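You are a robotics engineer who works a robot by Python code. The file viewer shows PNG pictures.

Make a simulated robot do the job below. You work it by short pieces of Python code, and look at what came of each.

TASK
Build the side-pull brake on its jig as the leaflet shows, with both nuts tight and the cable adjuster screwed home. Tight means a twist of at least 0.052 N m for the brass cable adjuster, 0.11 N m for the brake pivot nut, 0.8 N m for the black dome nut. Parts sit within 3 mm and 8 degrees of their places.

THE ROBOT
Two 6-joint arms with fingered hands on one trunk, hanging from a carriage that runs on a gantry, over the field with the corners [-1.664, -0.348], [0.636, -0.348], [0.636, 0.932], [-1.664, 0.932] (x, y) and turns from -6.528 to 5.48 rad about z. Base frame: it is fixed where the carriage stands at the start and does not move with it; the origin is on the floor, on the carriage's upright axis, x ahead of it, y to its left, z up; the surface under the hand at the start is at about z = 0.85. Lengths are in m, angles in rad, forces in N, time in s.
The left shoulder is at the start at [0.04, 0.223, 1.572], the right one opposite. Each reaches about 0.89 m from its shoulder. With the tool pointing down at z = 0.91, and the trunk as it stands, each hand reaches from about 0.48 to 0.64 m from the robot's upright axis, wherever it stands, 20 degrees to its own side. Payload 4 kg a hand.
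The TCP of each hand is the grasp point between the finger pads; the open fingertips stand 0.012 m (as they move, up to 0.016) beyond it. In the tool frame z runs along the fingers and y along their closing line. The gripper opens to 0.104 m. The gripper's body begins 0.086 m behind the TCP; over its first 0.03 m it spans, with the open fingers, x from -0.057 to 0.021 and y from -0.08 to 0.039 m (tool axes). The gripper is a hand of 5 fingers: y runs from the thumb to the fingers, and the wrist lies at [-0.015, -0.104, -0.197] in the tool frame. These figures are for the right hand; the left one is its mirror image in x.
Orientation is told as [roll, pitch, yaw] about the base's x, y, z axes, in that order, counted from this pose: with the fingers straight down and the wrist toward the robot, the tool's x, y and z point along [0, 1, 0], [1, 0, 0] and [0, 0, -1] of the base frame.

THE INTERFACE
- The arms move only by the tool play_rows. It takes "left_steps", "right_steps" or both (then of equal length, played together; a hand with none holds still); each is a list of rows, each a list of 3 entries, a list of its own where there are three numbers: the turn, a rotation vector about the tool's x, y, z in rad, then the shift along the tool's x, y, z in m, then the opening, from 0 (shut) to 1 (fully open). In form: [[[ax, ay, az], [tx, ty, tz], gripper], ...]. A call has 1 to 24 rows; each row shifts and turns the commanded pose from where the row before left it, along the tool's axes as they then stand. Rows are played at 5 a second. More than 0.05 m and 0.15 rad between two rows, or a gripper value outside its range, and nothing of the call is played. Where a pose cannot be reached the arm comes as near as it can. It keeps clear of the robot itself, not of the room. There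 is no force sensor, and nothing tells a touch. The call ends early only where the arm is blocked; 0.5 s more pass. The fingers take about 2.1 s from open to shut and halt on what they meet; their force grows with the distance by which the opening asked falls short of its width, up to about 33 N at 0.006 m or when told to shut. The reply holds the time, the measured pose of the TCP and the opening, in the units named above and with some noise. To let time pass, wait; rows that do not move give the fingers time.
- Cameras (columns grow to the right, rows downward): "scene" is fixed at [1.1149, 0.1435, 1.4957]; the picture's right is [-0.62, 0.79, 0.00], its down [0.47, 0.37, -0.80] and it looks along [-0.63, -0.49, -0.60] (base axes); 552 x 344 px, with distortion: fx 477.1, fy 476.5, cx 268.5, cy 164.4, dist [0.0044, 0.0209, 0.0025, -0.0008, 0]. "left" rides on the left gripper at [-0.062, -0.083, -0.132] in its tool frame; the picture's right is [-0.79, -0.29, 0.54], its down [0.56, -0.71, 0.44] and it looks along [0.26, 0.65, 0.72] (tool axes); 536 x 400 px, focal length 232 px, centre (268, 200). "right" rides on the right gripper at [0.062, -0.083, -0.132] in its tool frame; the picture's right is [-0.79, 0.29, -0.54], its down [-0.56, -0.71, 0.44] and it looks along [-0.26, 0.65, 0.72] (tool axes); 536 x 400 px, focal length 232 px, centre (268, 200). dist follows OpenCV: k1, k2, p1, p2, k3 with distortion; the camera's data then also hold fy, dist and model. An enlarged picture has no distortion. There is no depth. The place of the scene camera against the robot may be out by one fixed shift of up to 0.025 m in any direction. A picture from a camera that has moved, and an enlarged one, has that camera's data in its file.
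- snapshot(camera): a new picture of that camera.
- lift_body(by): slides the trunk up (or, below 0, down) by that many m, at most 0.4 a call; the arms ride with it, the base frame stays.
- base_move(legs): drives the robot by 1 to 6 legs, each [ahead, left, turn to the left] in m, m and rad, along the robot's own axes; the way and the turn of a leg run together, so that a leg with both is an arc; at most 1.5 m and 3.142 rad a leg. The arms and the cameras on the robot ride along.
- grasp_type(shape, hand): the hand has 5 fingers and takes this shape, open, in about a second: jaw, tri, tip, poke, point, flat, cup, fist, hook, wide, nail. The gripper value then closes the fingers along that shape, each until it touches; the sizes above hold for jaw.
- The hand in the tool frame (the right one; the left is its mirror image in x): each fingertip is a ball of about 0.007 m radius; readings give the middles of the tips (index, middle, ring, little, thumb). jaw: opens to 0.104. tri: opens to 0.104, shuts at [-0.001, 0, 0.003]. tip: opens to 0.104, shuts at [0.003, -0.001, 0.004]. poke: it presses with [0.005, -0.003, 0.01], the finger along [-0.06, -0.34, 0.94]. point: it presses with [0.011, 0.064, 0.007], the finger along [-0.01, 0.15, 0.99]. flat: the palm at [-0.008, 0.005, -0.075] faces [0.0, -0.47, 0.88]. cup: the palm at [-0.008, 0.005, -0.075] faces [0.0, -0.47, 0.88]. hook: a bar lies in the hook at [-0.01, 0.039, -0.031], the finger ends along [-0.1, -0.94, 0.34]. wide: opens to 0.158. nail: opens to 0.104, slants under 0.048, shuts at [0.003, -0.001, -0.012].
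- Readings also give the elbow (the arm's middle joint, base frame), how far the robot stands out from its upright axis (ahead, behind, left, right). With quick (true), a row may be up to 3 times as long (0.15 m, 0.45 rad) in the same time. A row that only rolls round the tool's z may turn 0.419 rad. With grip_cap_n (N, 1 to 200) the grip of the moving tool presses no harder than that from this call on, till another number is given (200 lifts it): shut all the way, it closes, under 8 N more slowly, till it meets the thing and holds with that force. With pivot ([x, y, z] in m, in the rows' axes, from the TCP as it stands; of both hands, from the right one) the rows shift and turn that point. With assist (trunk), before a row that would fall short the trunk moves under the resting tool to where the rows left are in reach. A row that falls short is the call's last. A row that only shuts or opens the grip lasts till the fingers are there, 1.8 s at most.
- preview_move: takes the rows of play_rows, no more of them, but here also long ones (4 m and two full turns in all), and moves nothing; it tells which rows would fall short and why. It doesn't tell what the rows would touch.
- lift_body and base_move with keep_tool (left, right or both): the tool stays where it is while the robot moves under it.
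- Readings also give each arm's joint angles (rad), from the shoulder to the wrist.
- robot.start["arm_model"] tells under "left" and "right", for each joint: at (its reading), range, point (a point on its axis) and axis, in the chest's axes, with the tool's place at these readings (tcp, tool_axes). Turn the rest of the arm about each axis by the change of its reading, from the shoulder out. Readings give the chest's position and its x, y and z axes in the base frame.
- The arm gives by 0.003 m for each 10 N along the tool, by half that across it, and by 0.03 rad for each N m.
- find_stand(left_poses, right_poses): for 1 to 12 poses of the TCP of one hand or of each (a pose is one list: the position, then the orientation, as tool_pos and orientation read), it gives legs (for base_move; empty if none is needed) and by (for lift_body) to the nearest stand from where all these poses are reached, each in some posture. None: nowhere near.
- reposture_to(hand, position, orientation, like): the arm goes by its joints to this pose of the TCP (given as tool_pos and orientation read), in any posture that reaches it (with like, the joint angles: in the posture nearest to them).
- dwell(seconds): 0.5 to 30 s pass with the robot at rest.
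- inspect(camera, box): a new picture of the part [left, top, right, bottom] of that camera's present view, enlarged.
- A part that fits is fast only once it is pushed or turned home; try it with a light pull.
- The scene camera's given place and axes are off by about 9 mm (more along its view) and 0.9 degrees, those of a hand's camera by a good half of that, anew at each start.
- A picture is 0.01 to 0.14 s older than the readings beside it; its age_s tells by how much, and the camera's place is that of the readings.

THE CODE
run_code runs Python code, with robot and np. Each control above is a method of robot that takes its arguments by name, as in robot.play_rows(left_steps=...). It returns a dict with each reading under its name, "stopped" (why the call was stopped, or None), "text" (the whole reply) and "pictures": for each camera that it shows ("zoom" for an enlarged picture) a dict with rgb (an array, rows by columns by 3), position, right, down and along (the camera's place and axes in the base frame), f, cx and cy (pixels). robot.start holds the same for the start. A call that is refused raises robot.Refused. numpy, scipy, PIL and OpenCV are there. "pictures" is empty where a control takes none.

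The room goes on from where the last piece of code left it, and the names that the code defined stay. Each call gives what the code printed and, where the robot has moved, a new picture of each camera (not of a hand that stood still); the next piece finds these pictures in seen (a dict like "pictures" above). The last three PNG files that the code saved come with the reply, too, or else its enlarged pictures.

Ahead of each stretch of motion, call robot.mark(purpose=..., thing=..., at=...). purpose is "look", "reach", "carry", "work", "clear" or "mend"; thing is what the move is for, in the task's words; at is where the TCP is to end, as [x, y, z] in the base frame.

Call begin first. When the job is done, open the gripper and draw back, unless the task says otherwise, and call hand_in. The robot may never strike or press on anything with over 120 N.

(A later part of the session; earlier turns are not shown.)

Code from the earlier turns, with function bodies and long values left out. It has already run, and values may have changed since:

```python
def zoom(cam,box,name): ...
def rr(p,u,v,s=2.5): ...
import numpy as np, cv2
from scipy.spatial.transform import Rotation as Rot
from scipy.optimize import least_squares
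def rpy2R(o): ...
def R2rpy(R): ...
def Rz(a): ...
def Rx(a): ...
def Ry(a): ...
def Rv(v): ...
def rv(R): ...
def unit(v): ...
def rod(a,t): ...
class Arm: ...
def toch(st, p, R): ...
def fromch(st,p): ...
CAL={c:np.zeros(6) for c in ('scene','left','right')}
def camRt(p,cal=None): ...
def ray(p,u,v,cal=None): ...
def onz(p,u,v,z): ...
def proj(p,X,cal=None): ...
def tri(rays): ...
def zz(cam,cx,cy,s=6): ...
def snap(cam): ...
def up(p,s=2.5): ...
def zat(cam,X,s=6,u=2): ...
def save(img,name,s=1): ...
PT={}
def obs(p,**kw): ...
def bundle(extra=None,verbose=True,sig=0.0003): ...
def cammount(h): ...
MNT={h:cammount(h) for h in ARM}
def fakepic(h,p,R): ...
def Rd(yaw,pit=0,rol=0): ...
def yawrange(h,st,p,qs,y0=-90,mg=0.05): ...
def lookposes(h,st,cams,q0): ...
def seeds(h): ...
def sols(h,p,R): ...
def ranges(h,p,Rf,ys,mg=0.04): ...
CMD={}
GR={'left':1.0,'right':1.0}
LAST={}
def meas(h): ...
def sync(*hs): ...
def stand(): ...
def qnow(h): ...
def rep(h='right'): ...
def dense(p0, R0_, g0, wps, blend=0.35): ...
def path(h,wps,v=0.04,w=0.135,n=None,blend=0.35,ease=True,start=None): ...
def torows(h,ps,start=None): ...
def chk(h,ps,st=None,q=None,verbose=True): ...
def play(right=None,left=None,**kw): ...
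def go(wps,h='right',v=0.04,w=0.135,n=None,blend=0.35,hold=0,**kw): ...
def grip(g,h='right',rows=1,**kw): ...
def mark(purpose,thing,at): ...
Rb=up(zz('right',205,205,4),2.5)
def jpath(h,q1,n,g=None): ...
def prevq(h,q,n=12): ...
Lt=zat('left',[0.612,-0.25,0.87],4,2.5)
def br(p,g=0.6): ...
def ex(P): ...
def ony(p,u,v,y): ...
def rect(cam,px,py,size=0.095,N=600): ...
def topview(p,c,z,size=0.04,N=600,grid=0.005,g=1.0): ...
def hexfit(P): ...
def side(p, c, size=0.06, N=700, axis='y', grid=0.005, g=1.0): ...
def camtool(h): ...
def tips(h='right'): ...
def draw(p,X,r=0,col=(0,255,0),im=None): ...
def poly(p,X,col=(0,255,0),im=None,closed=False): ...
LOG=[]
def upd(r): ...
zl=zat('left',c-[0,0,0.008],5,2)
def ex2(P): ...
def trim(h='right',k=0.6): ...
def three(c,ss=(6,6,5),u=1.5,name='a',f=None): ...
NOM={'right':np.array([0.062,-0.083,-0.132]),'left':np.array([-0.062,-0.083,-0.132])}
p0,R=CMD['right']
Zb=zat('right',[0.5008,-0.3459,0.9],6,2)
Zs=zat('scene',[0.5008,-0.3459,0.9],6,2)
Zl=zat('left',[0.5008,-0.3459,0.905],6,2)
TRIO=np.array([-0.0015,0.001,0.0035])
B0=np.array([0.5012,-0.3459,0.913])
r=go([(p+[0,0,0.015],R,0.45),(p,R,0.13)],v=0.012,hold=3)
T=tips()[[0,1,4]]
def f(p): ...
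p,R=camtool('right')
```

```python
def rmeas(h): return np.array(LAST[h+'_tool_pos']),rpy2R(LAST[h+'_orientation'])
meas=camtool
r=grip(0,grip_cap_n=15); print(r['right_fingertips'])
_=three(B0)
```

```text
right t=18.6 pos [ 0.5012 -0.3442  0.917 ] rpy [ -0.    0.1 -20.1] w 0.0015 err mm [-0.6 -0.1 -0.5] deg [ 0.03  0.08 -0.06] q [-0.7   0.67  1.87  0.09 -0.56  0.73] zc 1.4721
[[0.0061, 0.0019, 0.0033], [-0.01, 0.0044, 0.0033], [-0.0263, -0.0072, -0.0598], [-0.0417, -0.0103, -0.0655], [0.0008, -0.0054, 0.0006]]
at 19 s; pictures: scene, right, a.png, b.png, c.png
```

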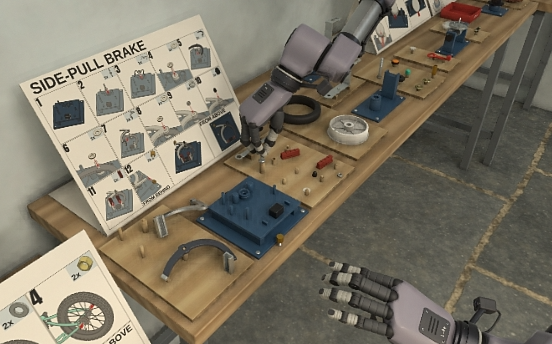

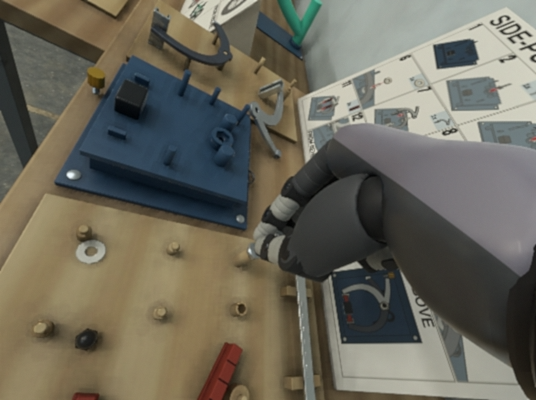

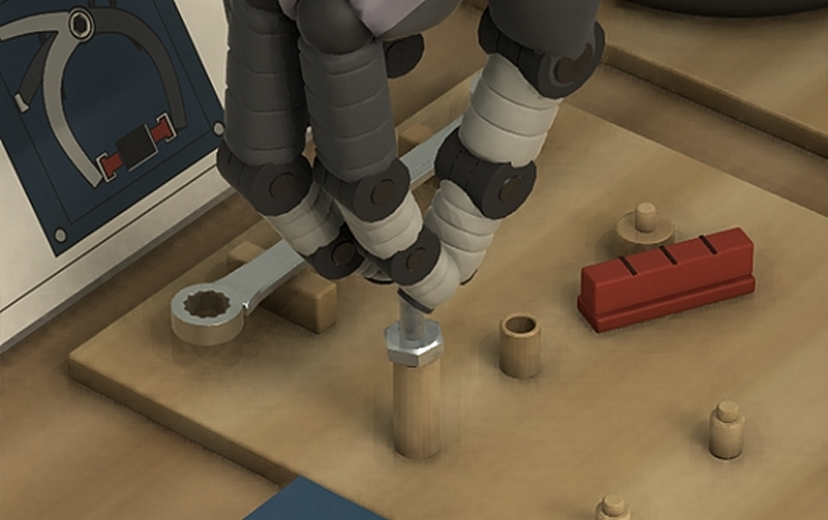

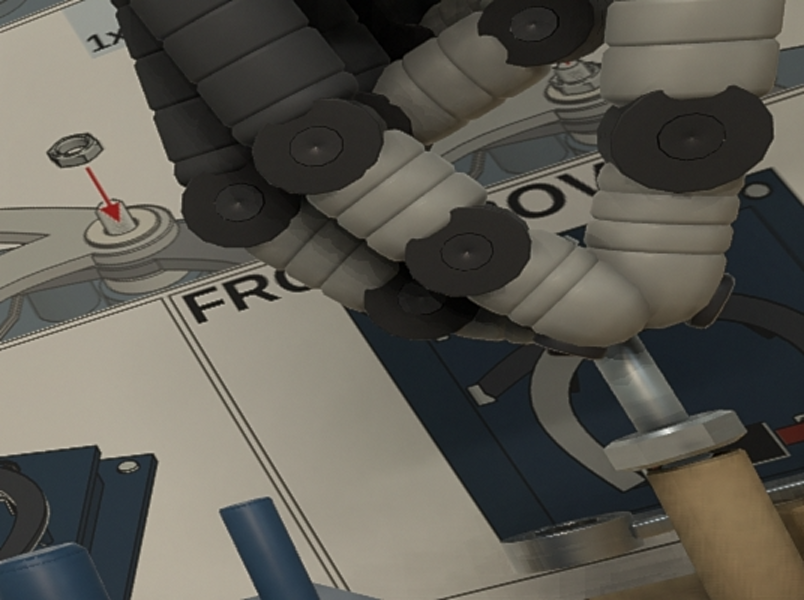

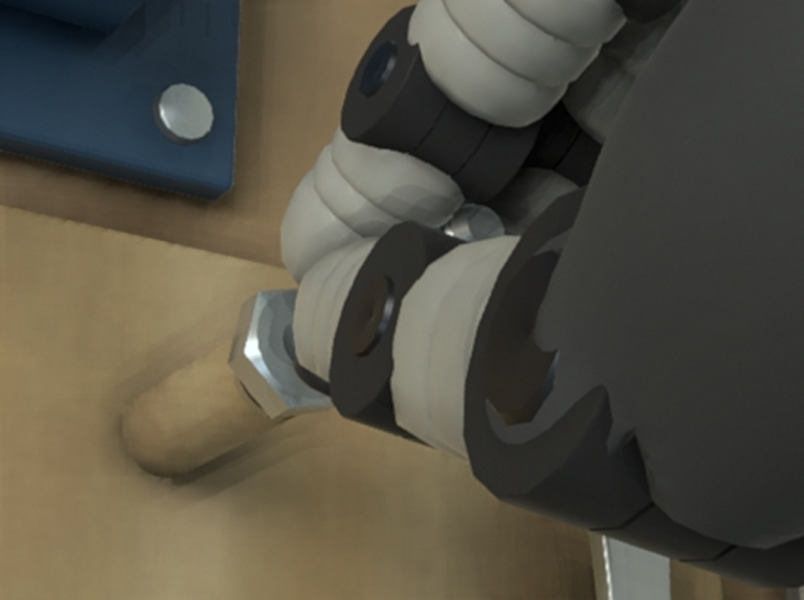

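```python
p0,R=CMD['right']
mark('carry','pivot bolt',[0.6053,-0.3057,0.917])
r=go([(p0+[-0.002,0.001,0.012],R,0)],v=0.006); print(r['right_fingertips'])
P=three(B0)
save(np.hstack([topview(P[2],(0.5008,-0.3459),0.9033,0.03),side(P[0],(0.5008,-0.3459,0.905),0.06,600,'v'),side(P[1],(0.5008,-0.3459,0.905),0.06,600)]),'a')
```

```text
right t=19.9 pos [ 0.4994 -0.3446  0.9275] rpy [ -0.   0. -20.] w 0.0002 err mm [-0.4 -1.5 -2. ] deg [-0.01  0.05  0.03] q [-0.73  0.72  1.91  0.07 -0.57  0.8 ] zc 1.4721
[[0.0063, 0.0015, 0.0031], [-0.01, -0.0005, 0.0015], [-0.0263, -0.0035, -0.066], [-0.0433, -0.0065, -0.0715], [-0.0006, -0.0028, 0.0008]]
at 20 s; pictures: scene, right, b.png, c.png, a.png
```

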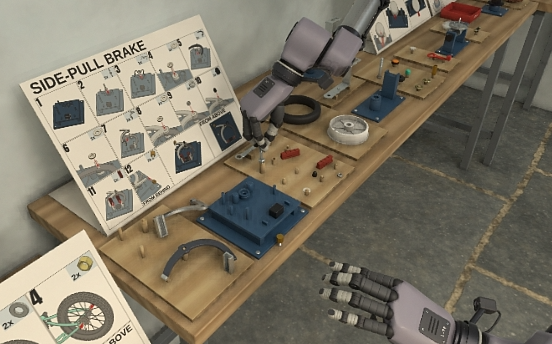

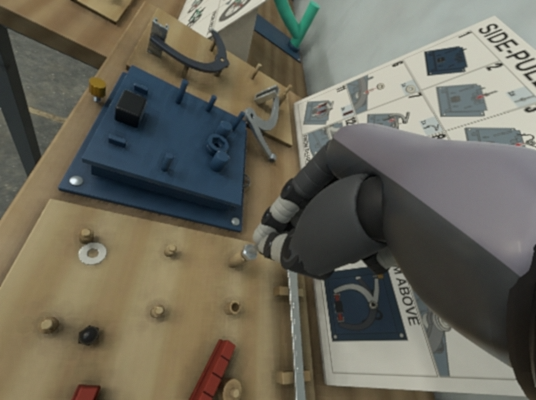

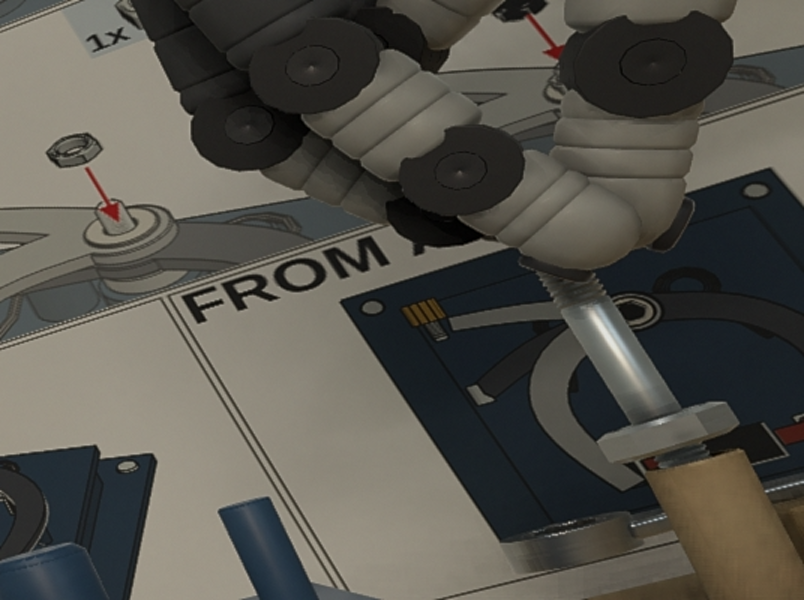

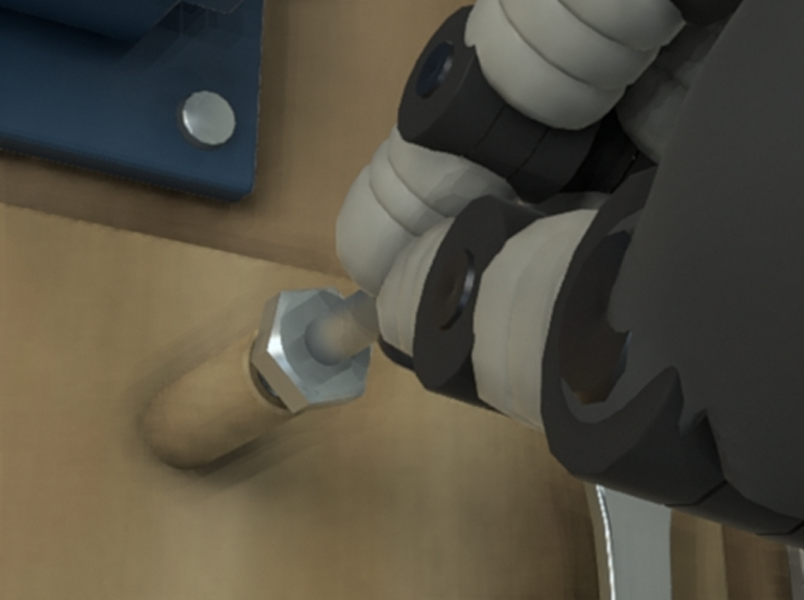

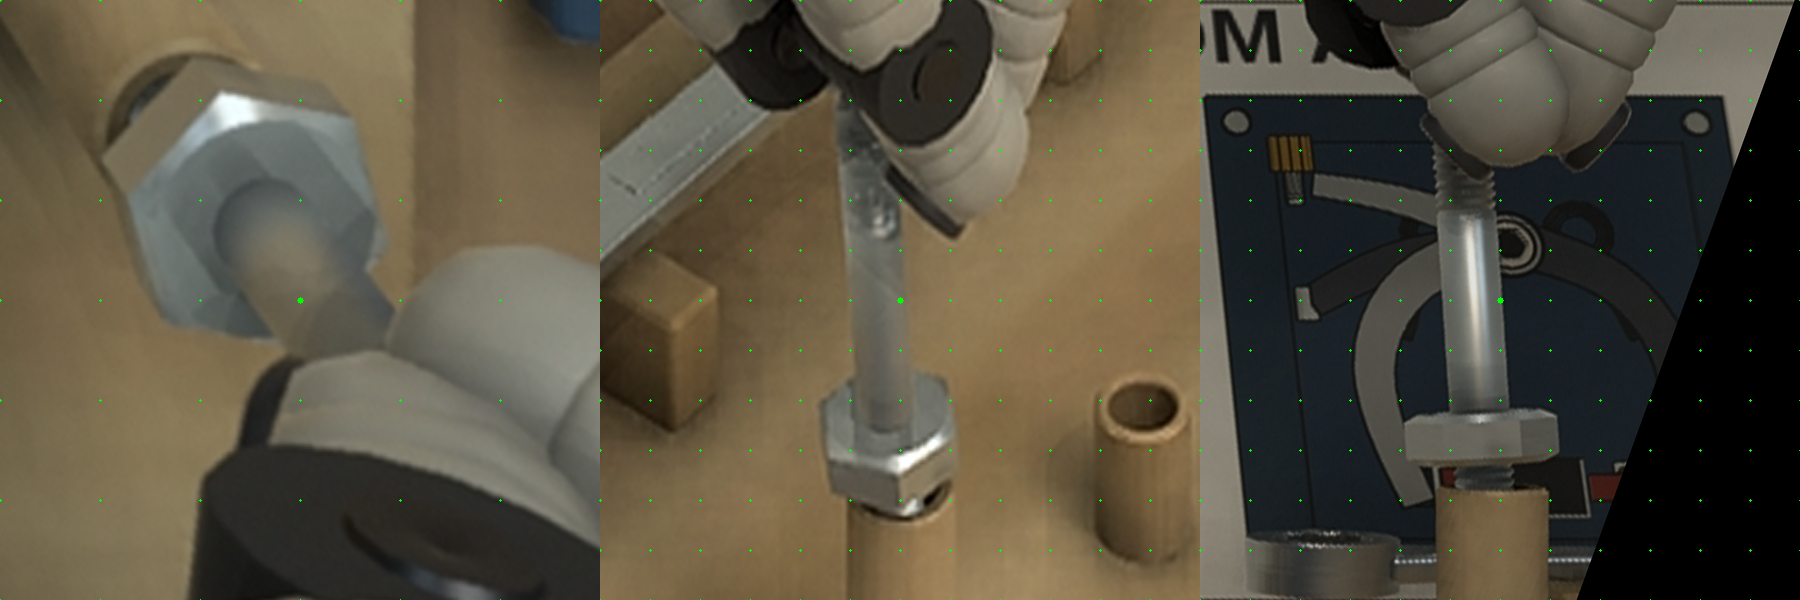

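```python
p0,R=CMD['right']
mark('mend','pivot bolt',p0+[0,0,0.018])
go([(p0+[0,0,0.009],R,0.02),(p0+[0,0,0.018],R,0.3)],v=0.005)
r=upd(robot.grasp_type(shape='tip',hand='right')); GR['right']=1.0
Zb=zat('right',[0.5008,-0.3459,0.9],6,2); Zs=zat('scene',[0.5008,-0.3459,0.9],6,2); Zl=zat('left',[0.5008,-0.3459,0.905],6,2)
save(np.hstack([topview(Zb,(0.5008,-0.3459),0.8913,0.03),topview(Zs,(0.5008,-0.3459),0.8913,0.03),side(Zl,(0.5008,-0.3459,0.905),0.06,600)]),'a')
```

```text
right t=21.4 pos [ 0.4986 -0.342   0.9472] rpy [ -0.1  -0.1 -19.9] w 0.0232 err mm [-1.2  1.1 -0.3] deg [-0.1  -0.07  0.12] q [-0.78  0.78  1.96  0.04 -0.58  0.9 ] zc 1.4721
at 23 s; pictures: scene, right, a.png
```

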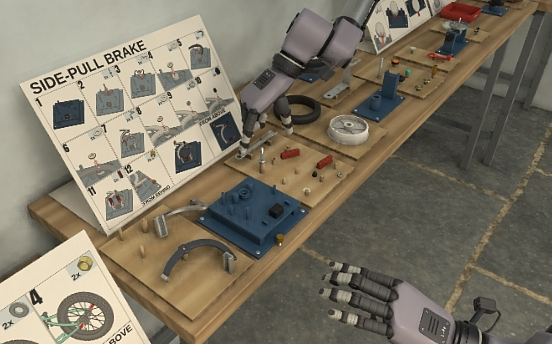

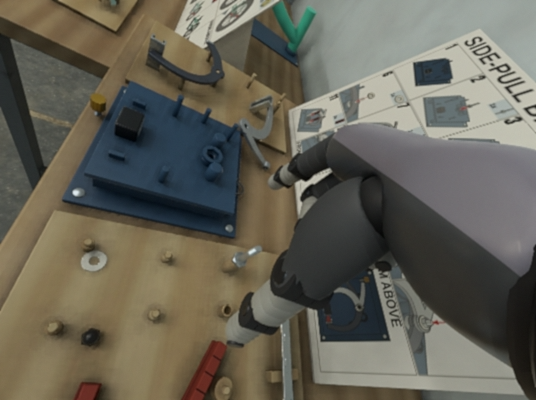

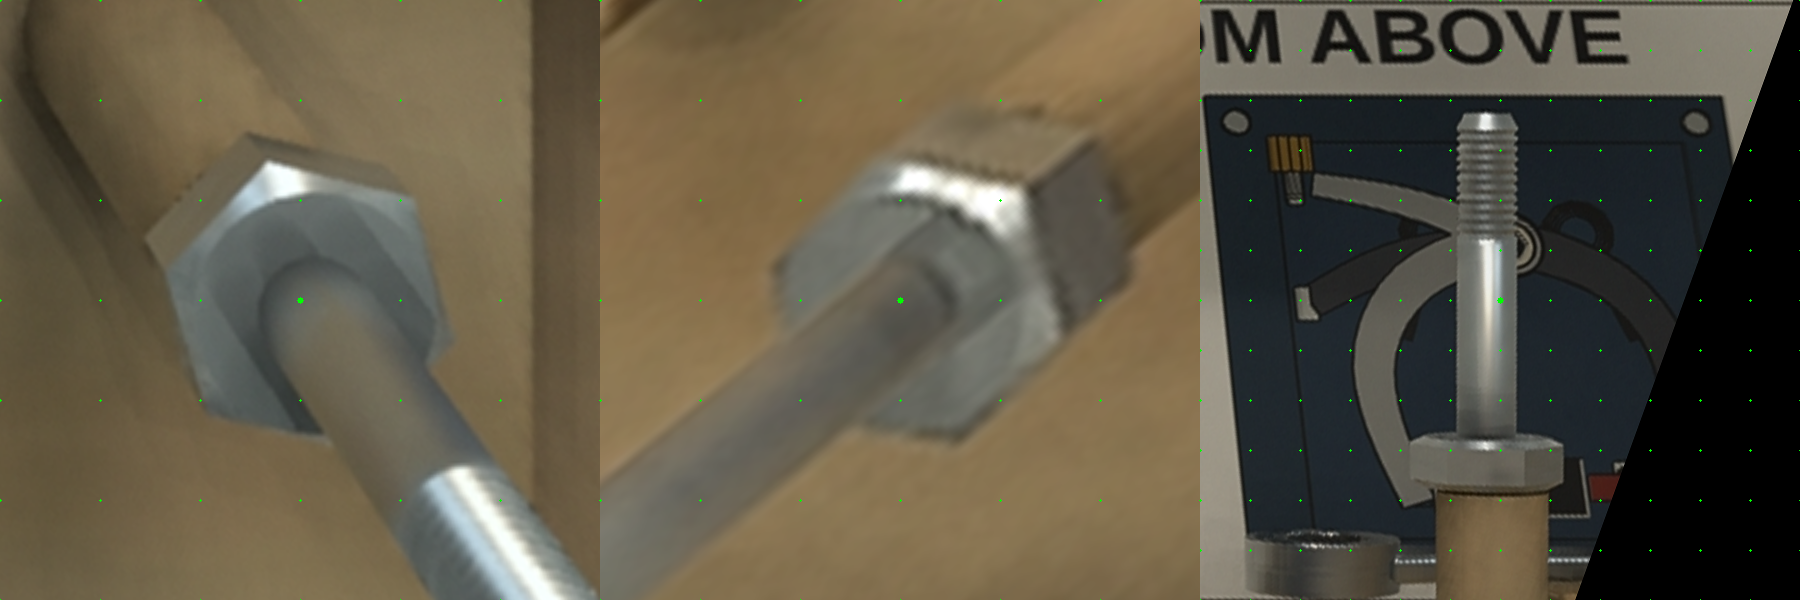

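```python
print(hexfit([np.array([0.5008+(u-300)*0.00005,-0.3459-(v-300)*0.00005]) for u,v in ((267,162),(412,198),(452,340),(207,412),(168,270))]))
TIPO=np.array([0.0035,-0.0012,0.0033]); R=Rd(-59)
H0=np.array([0.5016,-0.3461,0.8888]); p=H0-R@TIPO
mark('reach','pivot bolt',p)
r=go([(p+[0,0,0.04],R,0.45),(p,R,0.22)],v=0.018,hold=1)
print(r['right_fingertips'])
T=tips()[[0,4]]; print(T,T.mean(0)-H0)
def f(p):
    im=draw(p,T,0.0065); return poly(p,[H0,H0+[0,0,0.035]],(255,0,0),im)
_=three(H0+[0,0,0.005],f=f)
```

```text
(array([ 0.5013, -0.3461]), np.float64(0.007377553301808119), np.float64(46.26854967636445), np.float64(6.195912359690702e-05))
right t=25.2 pos [ 0.4977 -0.3497  0.8915] rpy [  0.3   0.2 -58.7] w 0.0209 err mm [-1.5 -0.8 -0.6] deg [ 0.32 -0.12  0.26] q [-0.53  0.4   1.77 -0.29 -0.93  1.29] zc 1.4721
[[0.0062, 0.0115, 0.0016], [-0.0101, -0.0021, -0.0489], [-0.0258, -0.0068, -0.0568], [-0.0421, -0.01, -0.0631], [0.0009, -0.0128, 0.0006]]
[[ 0.5089 -0.3563  0.8899]
 [ 0.4918 -0.3383  0.8909]] [-0.0012 -0.0012  0.0016]
at 25 s; pictures: scene, right, a.png, b.png, c.png
```

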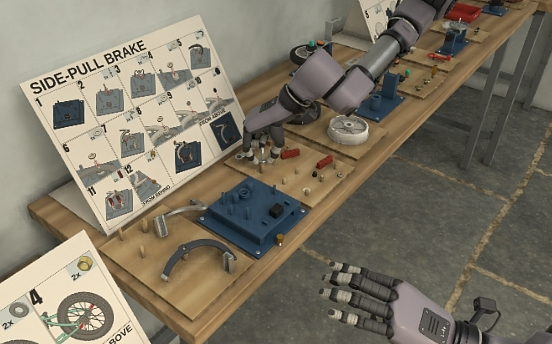

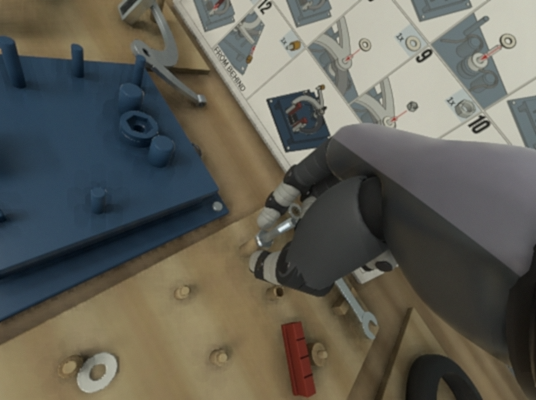

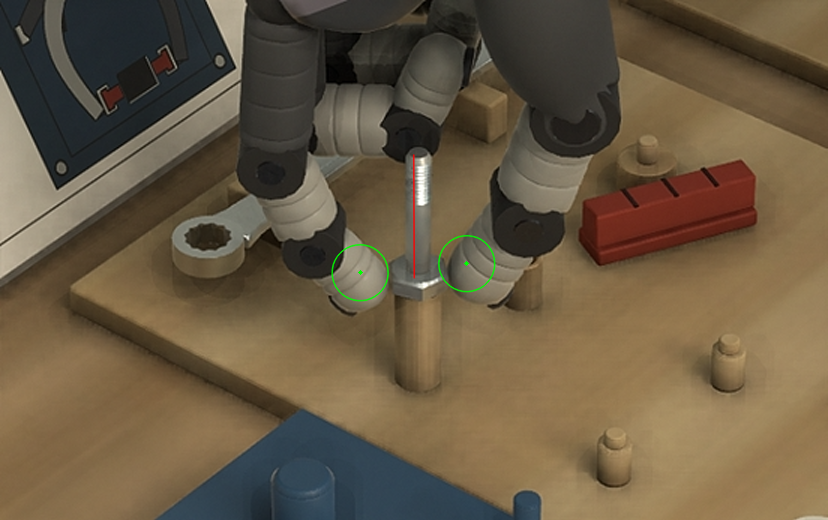

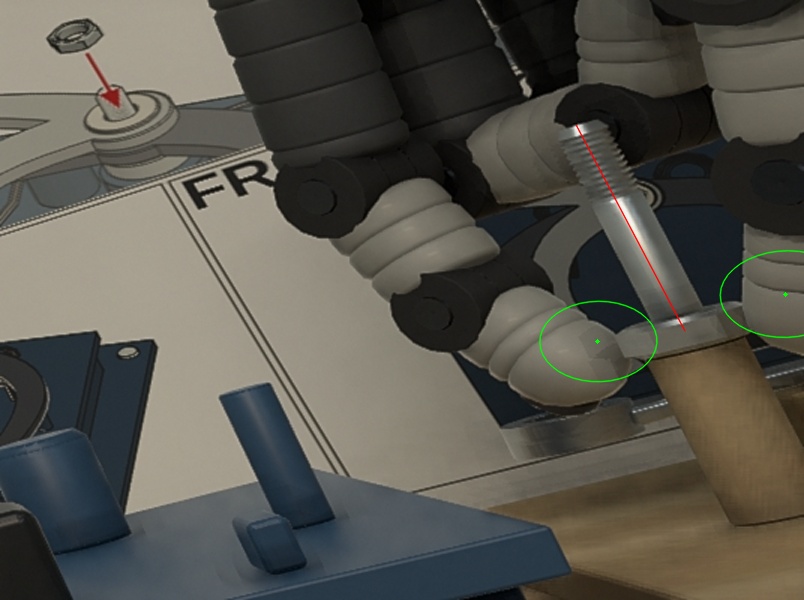

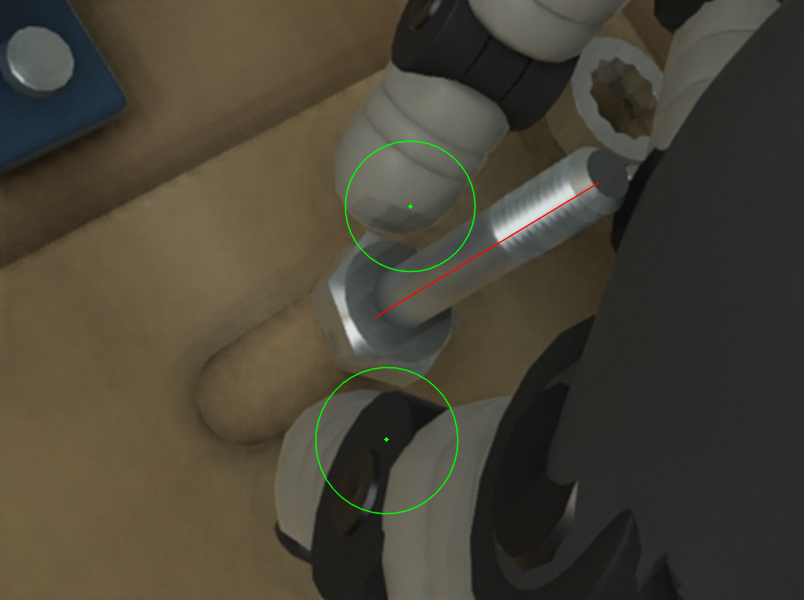

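```python
r=grip(0.075,rows=2); print(r['right_fingertips'])
p0,R=CMD['right']
mark('carry','pivot bolt',[0.6053,-0.3057,0.907])
r=go([(p0+[0.001,0.001,0.012],R,None)],v=0.006); print(r['right_fingertips'])
_=three(H0+[0,0,0.012])
```

```text
right t=26.9 pos [ 0.4976 -0.3496  0.8914] rpy [  0.3   0.2 -58.7] w 0.0087 err mm [-1.6 -0.7 -0.7] deg [ 0.32 -0.11  0.26] q [-0.53  0.4   1.77 -0.29 -0.93  1.29] zc 1.4721
[[0.006, 0.0105, 0.0038], [-0.0103, -0.0036, -0.0549], [-0.0262, -0.0076, -0.0618], [-0.042, -0.01, -0.0676], [-0.0022, -0.0108, 0.0025]]
right t=28.2 pos [ 0.4992 -0.3475  0.9042] rpy [  0.3   0.2 -58.8] w 0.0084 err mm [-1.   0.4  0.1] deg [ 0.38 -0.15  0.18] q [-0.55  0.41  1.83 -0.28 -0.97  1.28] zc 1.4721
[[0.0054, 0.0111, 0.004], [-0.0099, -0.0033, -0.0558], [-0.0275, -0.0058, -0.0636], [-0.0428, -0.0084, -0.0689], [-0.0001, -0.0137, 0.0029]]
at 28 s; pictures: scene, right, a.png, b.png, c.png
```

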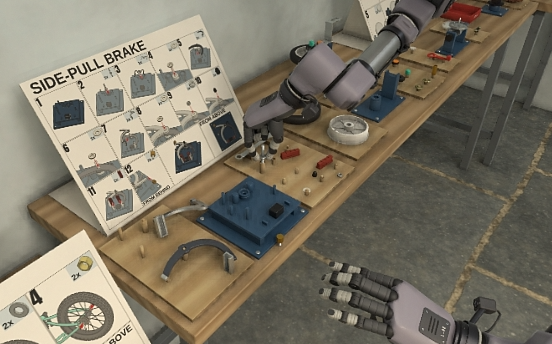

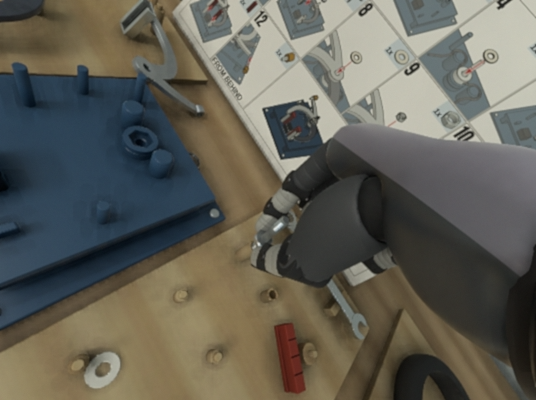

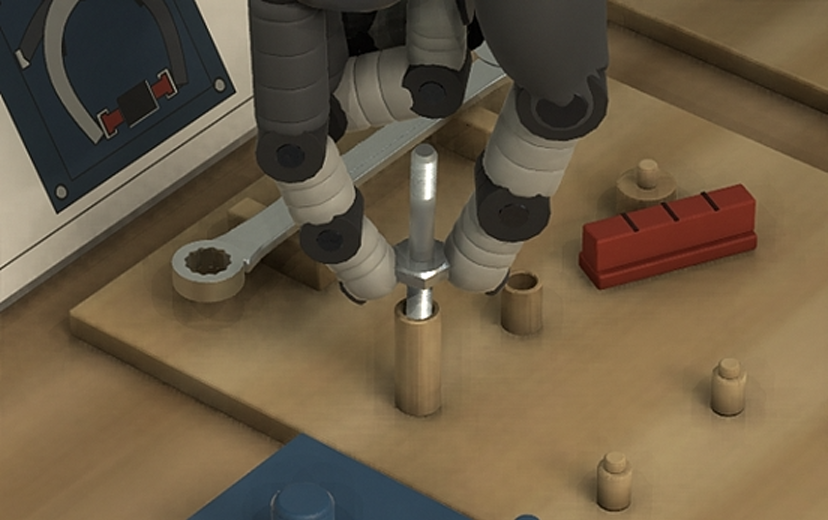

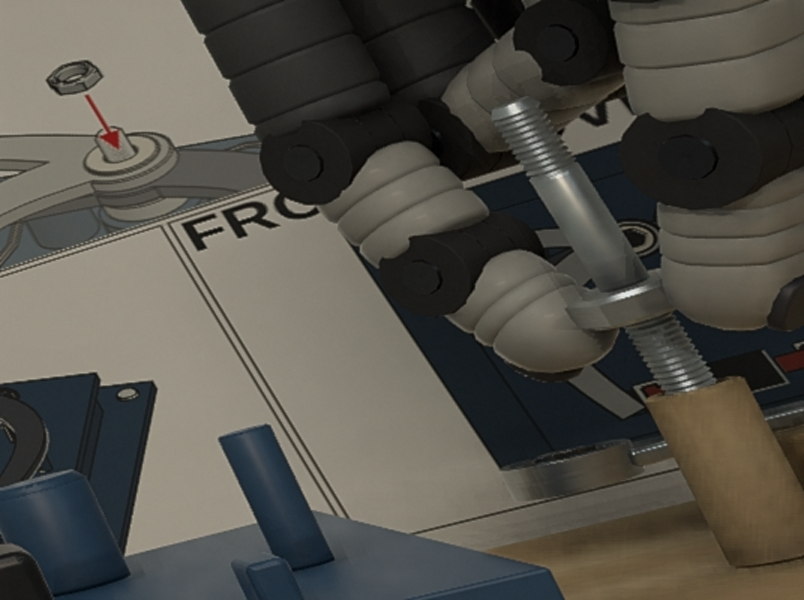

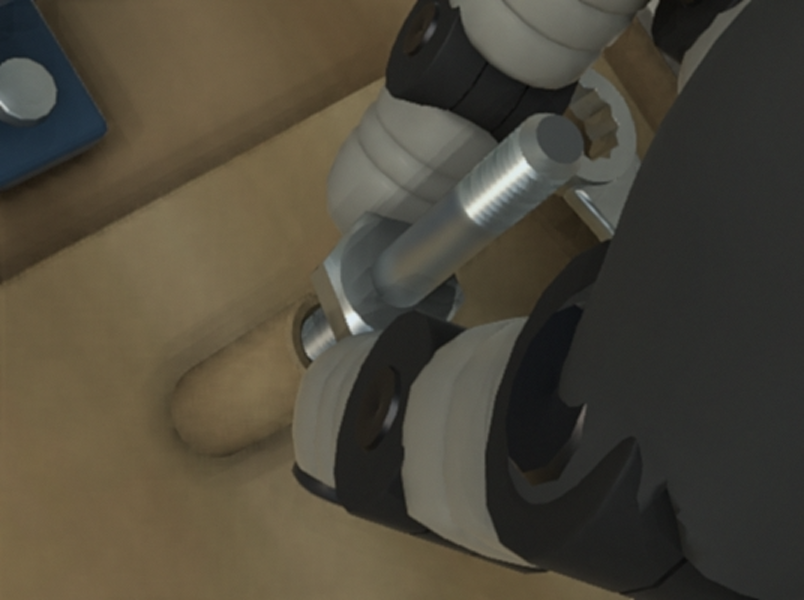

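```python
P=_
top,e=tri([ray(P[0],424,151),ray(P[1],513,103),ray(P[2],558,141)]); print(top,e)
hx,e=tri([ray(P[0],421,270),ray(P[1],619,302),ray(P[2],388,283)]); print(hx,e,unit(top-hx))
p0,R=CMD['right']
ax=unit(top-hx)
r=go([(p0+ax*0.012+[-0.0005,-0.0005,0],R,None),(p0+[0,0,0.034],R,None)],v=0.008); print(r['right_fingertips'])
P=three(H0+[0,0,0.045],ss=(6,5,4))
```

```text
[ 0.5061 -0.3399  0.9364] [0.0004 0.0004 0.0007]
[ 0.5043 -0.3432  0.9019] [0.0015 0.0008 0.0014] [0.0527 0.0958 0.994 ]
right t=29.9 pos [ 0.5022 -0.349   0.9377] rpy [  0.3   0.2 -58.8] w 0.0082 err mm [ 2.  -1.1 -0.4] deg [ 0.34 -0.19  0.24] q [-0.58  0.48  1.94 -0.23 -1.06  1.3 ] zc 1.4721
[[0.0059, 0.0099, 0.0043], [-0.0099, -0.0033, -0.0571], [-0.027, -0.0057, -0.0645], [-0.0428, -0.0084, -0.0689], [-0.0005, -0.0123, 0.0032]]
at 30 s; pictures: scene, right, a.png, b.png, c.png
```

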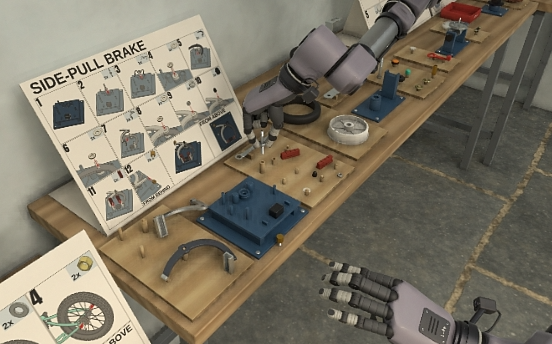

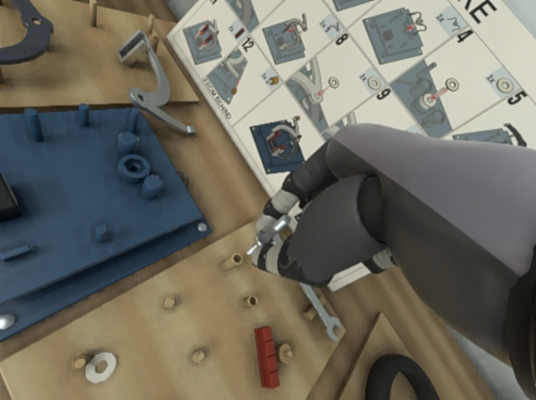

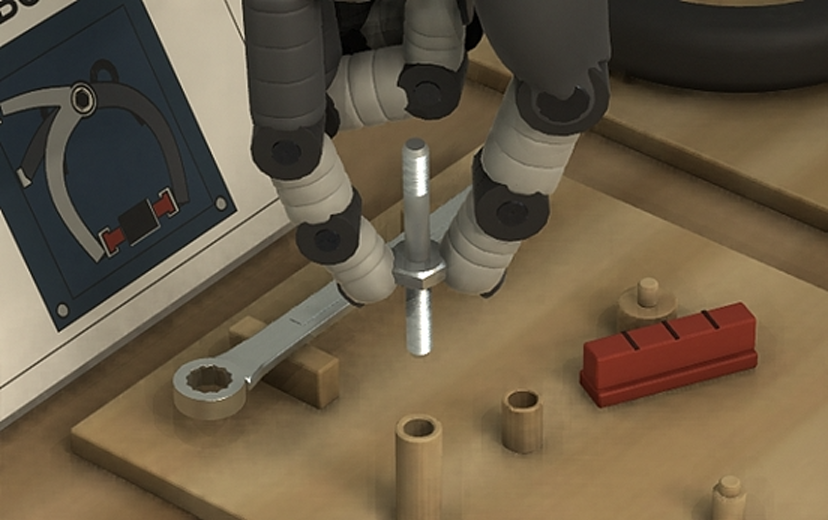

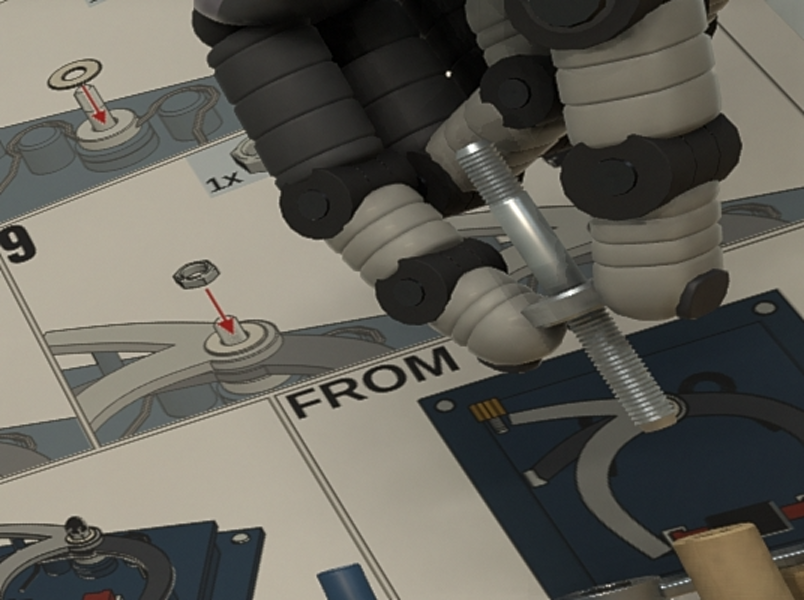

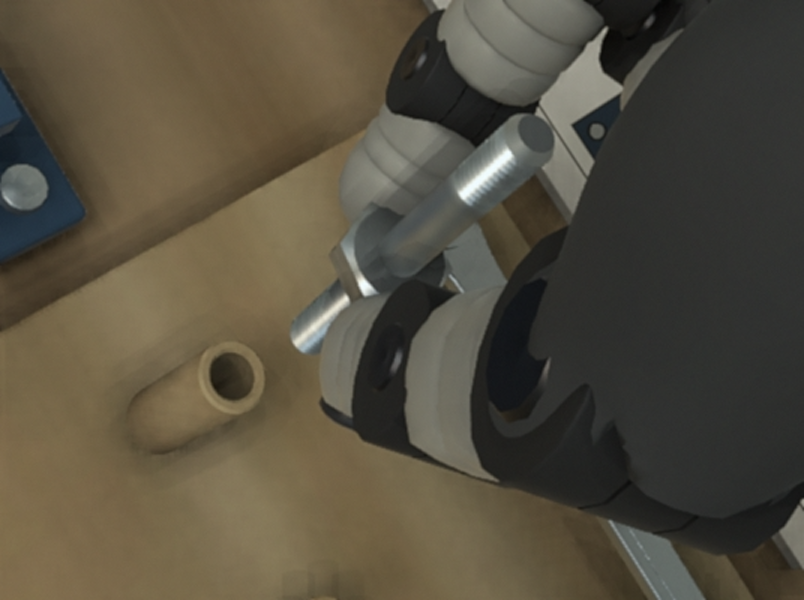

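```python
top,e=tri([ray(P[0],415,145),ray(P[1],469,148),ray(P[2],536,133)]); print(top,e)
bot,e=tri([ray(P[0],419,350),ray(P[1],660,425),ray(P[2],305,340)]); print(bot,e,unit(top-bot),np.linalg.norm(top-bot))
ax=unit(top-bot); hc=top-ax*0.033
def onplane(p,u,v,X,n):
    o,d=ray(p,u,v); return o+d*((X-o)@n)/(d@n)
Ral=Rv(np.cross(ax,[0,0,1])/np.linalg.norm(np.cross(ax,[0,0,1]))*np.arccos(ax[2]))
V=[Ral@(onplane(P[2],u,v,hc,ax)-hc) for u,v in ((371,204),(341,243),(364,296))]; print(V,[np.degrees(np.arctan2(v[1],v[0]))%60 for v in V],np.degrees(np.arctan2(*(V[1]-V[0])[1::-1]))%60,np.degrees(np.arctan2(*(V[2]-V[1])[1::-1]))%60)
pt,Rt=meas('right'); bl=Rt.T@(bot-pt); axl=Rt.T@ax; print(bl,axl)
```

```text
[ 0.5082 -0.3422  0.9697] [0.0014 0.0014 0.0023]
[ 0.5016 -0.3463  0.9085] [0.0012 0.0011 0.002 ] [0.106  0.0666 0.9921] 0.06175047365866153
[array([ 0.0087, -0.0034,  0.    ]), array([ 0.0067,  0.0033, -0.    ]), array([ 0.    ,  0.0049, -0.    ])] [np.float64(38.75470020245016), np.float64(26.280394013869348), np.float64(29.78174256513465)] 47.181997969847785 46.575088442018824
[ 0.0007 -0.0025  0.0293] [ 0.1309 -0.0053 -0.9914]
at 30 s; pictures: none, as the robot has not moved
```

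```python
def withpose(p,pt,Rt):
    q=dict(p); t,M=MNT[p['cam']]; M=Rt@M
    q.update(position=pt+Rt@t,right=M[:,0],down=M[:,1],along=M[:,2]); q.pop('_M',None); return q
def samepose(p,ref):
    q=dict(p); q.update({k:ref[k] for k in ('position','right','down','along')}); q.pop('_M',None); return q
Pl=samepose(P[1],Lt)
print(P[1]['position']-Lt['position'],P[1]['along']-Lt['along'])
for nm,Pr in (('cam',P[2]),('cmd',withpose(P[2],*CMD['right'])),('read',withpose(P[2],*rmeas('right')))):
    print(nm,tri([ray(P[0],415,145),ray(Pl,469,148),ray(Pr,536,133)]), 'tube',onz(Pr,231,377,0.8868),'riv',onz(Pr,24,187,PT['rivBR'][2])-PT['rivBR'])
print(tri([ray(P[0],415,145),ray(Pl,469,148)]),tri([ray(P[0],419,350),ray(Pl,660,425)]),onz(P[0],419,428,0.8868))
for e in LOG[-9:]: print(e['time_s'],e['left_tool_pos'],e['right_tool_pos'],e['right_joint angles'],e['chest position'],e['robot x, y, heading'])
```

```text
[ 0.0004 -0.0001  0.0001] [ 0.0002  0.     -0.0004]
cam (array([ 0.508 , -0.3423,  0.9697]), array([0.0013, 0.0016, 0.0025])) tube [ 0.5039 -0.3477  0.8868] riv [ 0.0032 -0.0024  0.    ]
cmd (array([ 0.5071, -0.3425,  0.9693]), array([0.001 , 0.0008, 0.0014])) tube [ 0.5018 -0.3472  0.8868] riv [ 0.001  -0.0022  0.    ]
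read (array([ 0.5064, -0.3431,  0.969 ]), array([0.0011, 0.0005, 0.0012])) tube [ 0.5007 -0.3473  0.8868] riv [-0.0002 -0.0021  0.    ]
(array([ 0.5067, -0.3419,  0.9687]), array([0.0004, 0.0004])) (array([ 0.5002, -0.3461,  0.9078]), array([0.0003, 0.0003])) [ 0.5013 -0.3451  0.8868]
17.1 [0.7112, -0.0165, 0.9241] [0.4991, -0.3448, 0.9155] [-0.696, 0.668, 0.0, 1.871, 0.094, -0.564, 0.73] [0.2881, 0.1494, 1.4721] [0.2872, 0.1493, -0.147]
18.6 [0.7112, -0.0165, 0.924] [0.4991, -0.3449, 0.9155] [-0.696, 0.668, 0.0, 1.871, 0.094, -0.564, 0.728] [0.2881, 0.1494, 1.4721] [0.2872, 0.1493, -0.147]
19.9 [0.7111, -0.0164, 0.924] [0.4993, -0.3444, 0.9268] [-0.733, 0.716, 0.0, 1.908, 0.072, -0.567, 0.799] [0.2881, 0.1494, 1.4721] [0.2872, 0.1493, -0.147]
21.4 [0.7112, -0.0164, 0.924] [0.4986, -0.3443, 0.9467] [-0.782, 0.785, 0.0, 1.96, 0.038, -0.583, 0.902] [0.2881, 0.1494, 1.4721] [0.2872, 0.1493, -0.147]
22.4 [0.7111, -0.0165, 0.924] [0.4986, -0.3444, 0.9468] [-0.782, 0.785, 0.0, 1.96, 0.038, -0.583, 0.902] [0.2881, 0.1494, 1.4721] [0.2872, 0.1493, -0.147]
25.2 [0.7111, -0.0165, 0.924] [0.4978, -0.3501, 0.8905] [-0.534, 0.398, 0.0, 1.773, -0.293, -0.93, 1.286] [0.2881, 0.1494, 1.4721] [0.2872, 0.1493, -0.147]
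26.9 [0.7111, -0.0164, 0.924] [0.4977, -0.3501, 0.8904] [-0.534, 0.398, 0.0, 1.773, -0.293, -0.93, 1.286] [0.2881, 0.1494, 1.4721] [0.2872, 0.1493, -0.147]
28.2 [0.7111, -0.0165, 0.924] [0.4989, -0.3485, 0.9038] [-0.545, 0.412, 0.0, 1.826, -0.278, -0.972, 1.279] [0.2881, 0.1494, 1.4721] [0.2872, 0.1493, -0.147]
29.9 [0.7112, -0.0164, 0.924] [0.4989, -0.349, 0.9372] [-0.585, 0.478, 0.0, 1.944, -0.229, -1.061, 1.297] [0.2881, 0.1494, 1.4721] [0.2872, 0.1493, -0.147]
at 30 s; pictures: none, as the robot has not moved
```

```python
FROZ={'left':Lt}; USECMD={'right':True}
CMD['right']=(CMD['right'][0]+np.array([-0.0008,-0.0004,-0.0006]),CMD['right'][1])
def fixpose(p):
    c=p['cam']
    p['raw']={k:p[k] for k in ('position','right','down','along')}
    if c in FROZ: return samepose(p,FROZ[c])
    if USECMD.get(c): return withpose(p,*CMD[c])
    return p
def zz(cam,cx,cy,s=6):
    W,H=(552,344) if cam=='scene' else (536,400)
    w,h=W/s,H/s
    l=min(max(cx-w/2,0),W-w); t=min(max(cy-h/2,0),H-h)
    p=dict(robot.inspect(camera=cam,box=[l,t,l+w,t+h])['pictures']['zoom']); p['cam']=cam
    return fixpose(p)
def snap(cam,raw=False):
    p=dict(robot.snapshot(camera=cam)['pictures'][cam]); p['cam']=cam; return p if raw else fixpose(p)
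def camtool(h):
    p=snap(h,True); M=Rot.from_matrix(np.stack([p['right'],p['down'],p['along']],1)).as_matrix()
    R=M@MNT[h][1].T; return p['position']-R@MNT[h][0],R
def meas(h):
    a,A=camtool(h); b,B=rmeas(h); return (a+b)/2,A@Rv(rv(A.T@B)/2)
def tips(h='right'):
    p,R=CMD[h]; return p+np.array(LAST[h+'_fingertips'])@R.T
def align(a,b):
    a=unit(a);b=unit(b);c=np.cross(a,b);n=np.linalg.norm(c)
    return np.eye(3) if n<1e-9 else Rv(c/n*np.arctan2(n,a@b))
top=np.array([0.5067,-0.3419,0.9687]); bot=np.array([0.5002,-0.3461,0.9078]); ax=unit(top-bot)
pt,Rt=CMD['right']; bl=Rt.T@(bot-pt)
R=Rz(np.radians(-47.8))@align(ax,[0,0,1])@Rt
SK=np.array([0.6053,-0.3059,0.8945]); print(onz(Rb,165,845,0.8945),hexfit([onz(Rb,u,v,0.8945) for u,v in ((120,787),(200,781),(244,838),(212,904),(131,910),(89,851))]))
def at(X,R,l): return np.asarray(X)-R@l
Rm=Rt@Rv(rv(Rt.T@R)*0.5)
wps=[(at([0.53,-0.335,0.925],Rt@Rv(rv(Rt.T@R)*0.3),bl),Rt@Rv(rv(Rt.T@R)*0.3)),(at(SK+[0,0,0.026],R,bl),R),(at(SK+[0,0,0.004],R,bl),R)]
ps=path('right',wps,v=0.025,w=0.1); chk('right',ps); print(robot.preview_move(right_steps=torows('right',ps))['text'][:200])
mark('carry','pivot bolt',wps[-1][0])
r=play(right=ps)
P=three(SK+[0,0,0.022],ss=(6,6,4))
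```

```text
[ 0.6051 -0.3059  0.8945] (array([ 0.6052, -0.3061]), np.float64(0.00793594320447448), np.float64(58.83896770482854), np.float64(0.00020071098609982546))
right rows 11 maxerr 0.0000 margin 0.24 maxdq 0.09 min|q6| 1.11 qend [-0.08  0.06  1.61 -0.59 -1.53  1.79]
every row is in reach
right fingertips at the last pose, as now bent (base frame): [[0.602, -0.318, 0.925], [0.583, -0.299, 0.983], [0.567, -0.292, 0.988], [0.552, -0.285, 0.991], [0.603, -0.295, 0.92
right t=32.6 pos [ 0.5996 -0.3067  0.9277] rpy [   7.     0.5 -106.9] w 0.008 err mm [ 0.1 -0.8 -0. ] deg [ 0.32  0.18 -0.11] q [-0.08  0.06  1.61 -0.58 -1.53  1.79] zc 1.4721
at 33 s; pictures: scene, right, a.png, b.png, c.png
```

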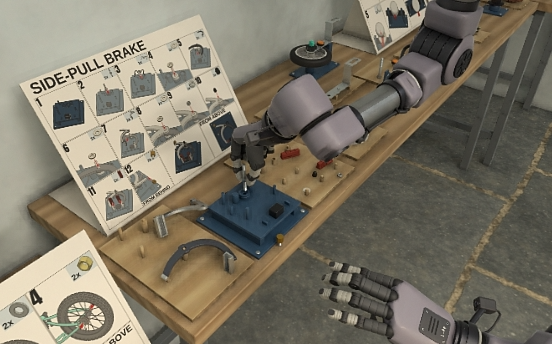

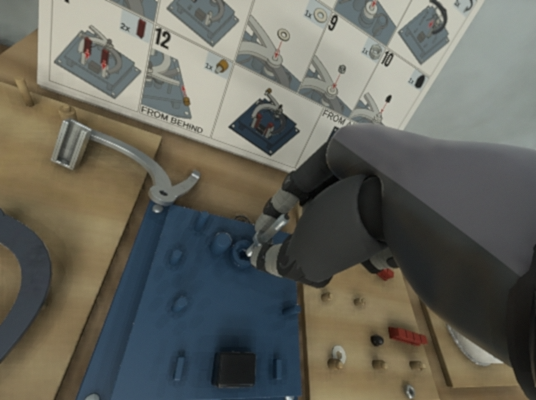

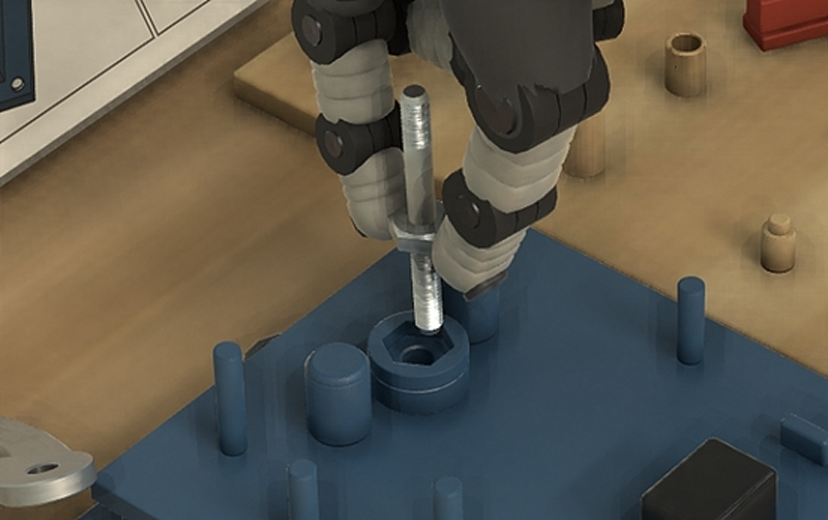

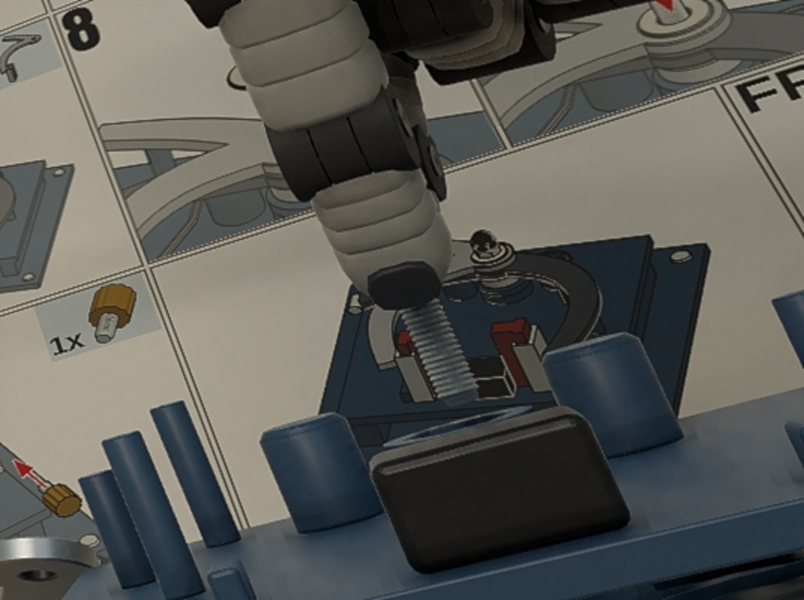

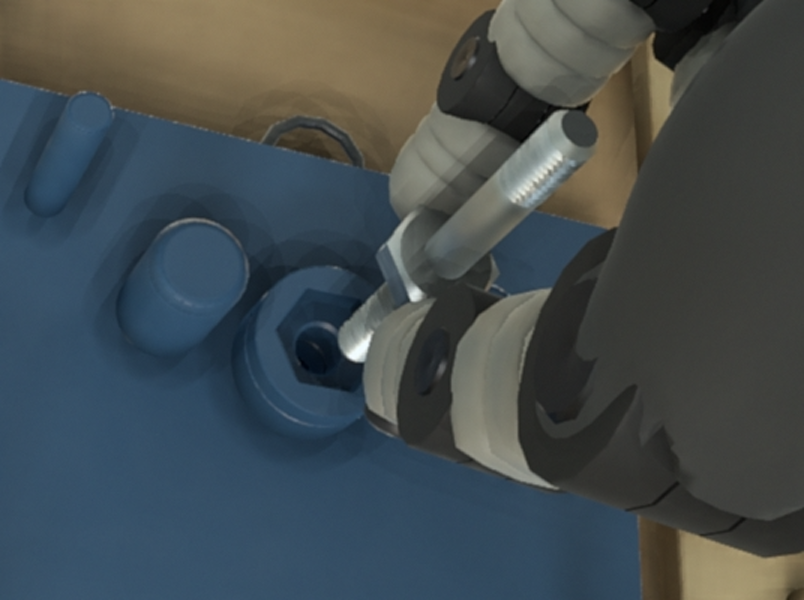

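```python
print('right cam check',onz(P[2],90,111,PT['pinA'][2])-PT['pinA'],onz(P[2],203,258,PT['postL'][2])-PT['postL'], 'left',ony(P[1],167,405,PT['pinA'][1])-PT['pinA'])
print('scene sock',hexfit([onz(P[0],u,v,0.8945) for u,v in ((381,345),(404,321),(456,345),(435,365),(393,362))]))
top,e=tri([ray(P[0],414,91),ray(P[2],579,128)]); print(top,e)
bot,e=tri([ray(P[0],429,329),ray(P[1],459,403)]); print(bot,e,unit(top-bot),np.linalg.norm(top-bot))
print(tri([ray(P[0],429,329),ray(P[1],459,403),ray(P[2],353,348)]))
print('left axis',ony(P[1],419,308,bot[1]),ony(P[1],456,393,bot[1]))
ax=unit(top-bot); hc=top-ax*0.033
V=[(onplane(P[2],u,v,hc,ax)-hc) for u,v in ((420,206),(386,246),(412,294))]; print(np.degrees(np.arctan2(*(V[1]-V[0])[1::-1]))%60,np.degrees(np.arctan2(*(V[2]-V[1])[1::-1]))%60)
```

```text
right cam check [ 0.0013 -0.0025  0.    ] [ 0.0013 -0.0031  0.    ] left [-0.  0.  0.]
scene sock (array([ 0.6058, -0.3053]), np.float64(0.007929047493238413), np.float64(5.097727764862036), np.float64(0.0006421946576803541))
[ 0.6049 -0.3065  0.9608] [0.0013 0.0013]
[ 0.6039 -0.3038  0.898 ] [0. 0.] [ 0.0152 -0.0433  0.9989] 0.06287690285998913
(array([ 0.6039, -0.3052,  0.8977]), array([0.0012, 0.0001, 0.0012]))
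left axis [ 0.6036 -0.3038  0.9145] [ 0.6037 -0.3038  0.8996]
56.75793118909297 2.8345623770874937
at 33 s; pictures: none, as the robot has not moved
```

```python
def fixby(p,lm,st=0.0015,sr=0.003,verbose=False):
    # refine one picture's pose from landmarks [(u,v,X)]
    q=dict(p); M0,o0=camRt(p); UV=np.array([l[:2] for l in lm],float); X=np.array([PT[l[2]] if isinstance(l[2],str) else l[2] for l in lm])
    def f(x):
        M=Rv(x[:3])@M0; Y=(X-o0-x[3:])@M
        return np.r_[((Y[:,:2]-Y[:,2:]*(UV-[p['cx'],p['cy']])/p['f'])/0.0003).ravel(),x[:3]/sr,x[3:]/st]
    s=least_squares(f,np.zeros(6),x_scale=0.001); x=s.x
    if verbose: print('fix',x,(s.fun[:-6]*0.3).round(1))
    M=Rv(x[:3])@M0; c=CAL[p['cam']]; Mg=M@Rv(c[:3]).T
    q.update(position=o0+x[3:]-Mg@c[3:],right=Mg[:,0],down=Mg[:,1],along=Mg[:,2]); q.pop('_M',None); return q
Pr=fixby(P[2],[(90,111,'pinA'),(203,258,'postL')],verbose=True)
top,e=tri([ray(P[0],414,91),ray(Pr,579,128)]); print(top,e,unit(top-bot))
pt,Rt=CMD['right']; bl=Rt.T@(bot-pt); R=align(unit(top-bot),[0,0,1])@Rt
mark('carry','pivot bolt',at([SK[0],SK[1],0.877],R,bl))
r=go([(at([SK[0],SK[1],0.8945],R,bl),R),(at([SK[0],SK[1],0.884],R,bl),R)],v=0.004,blend=0.1)
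P=three(SK+[0,0,0.018],ss=(6,6,4))
```

```text
fix [ 0.0016  0.0005 -0.0011 -0.0011  0.0023 -0.0002] [ 0.  -0.2  0.   0.3]
[ 0.6032 -0.3063  0.9592] [0.0001 0.0001] [-0.0118 -0.0409  0.9991]
right t=34.1 pos [ 0.6007 -0.3073  0.9138] rpy [   7.4   -2.1 -106.9] w 0.006 err mm [-0.6 -0.6 -0.1] deg [ 0.09 -0.18 -0.15] q [-0.07  0.04  1.53 -0.65 -1.48  1.83] zc 1.4721
at 34 s; pictures: scene, right, a.png, b.png, c.png
```

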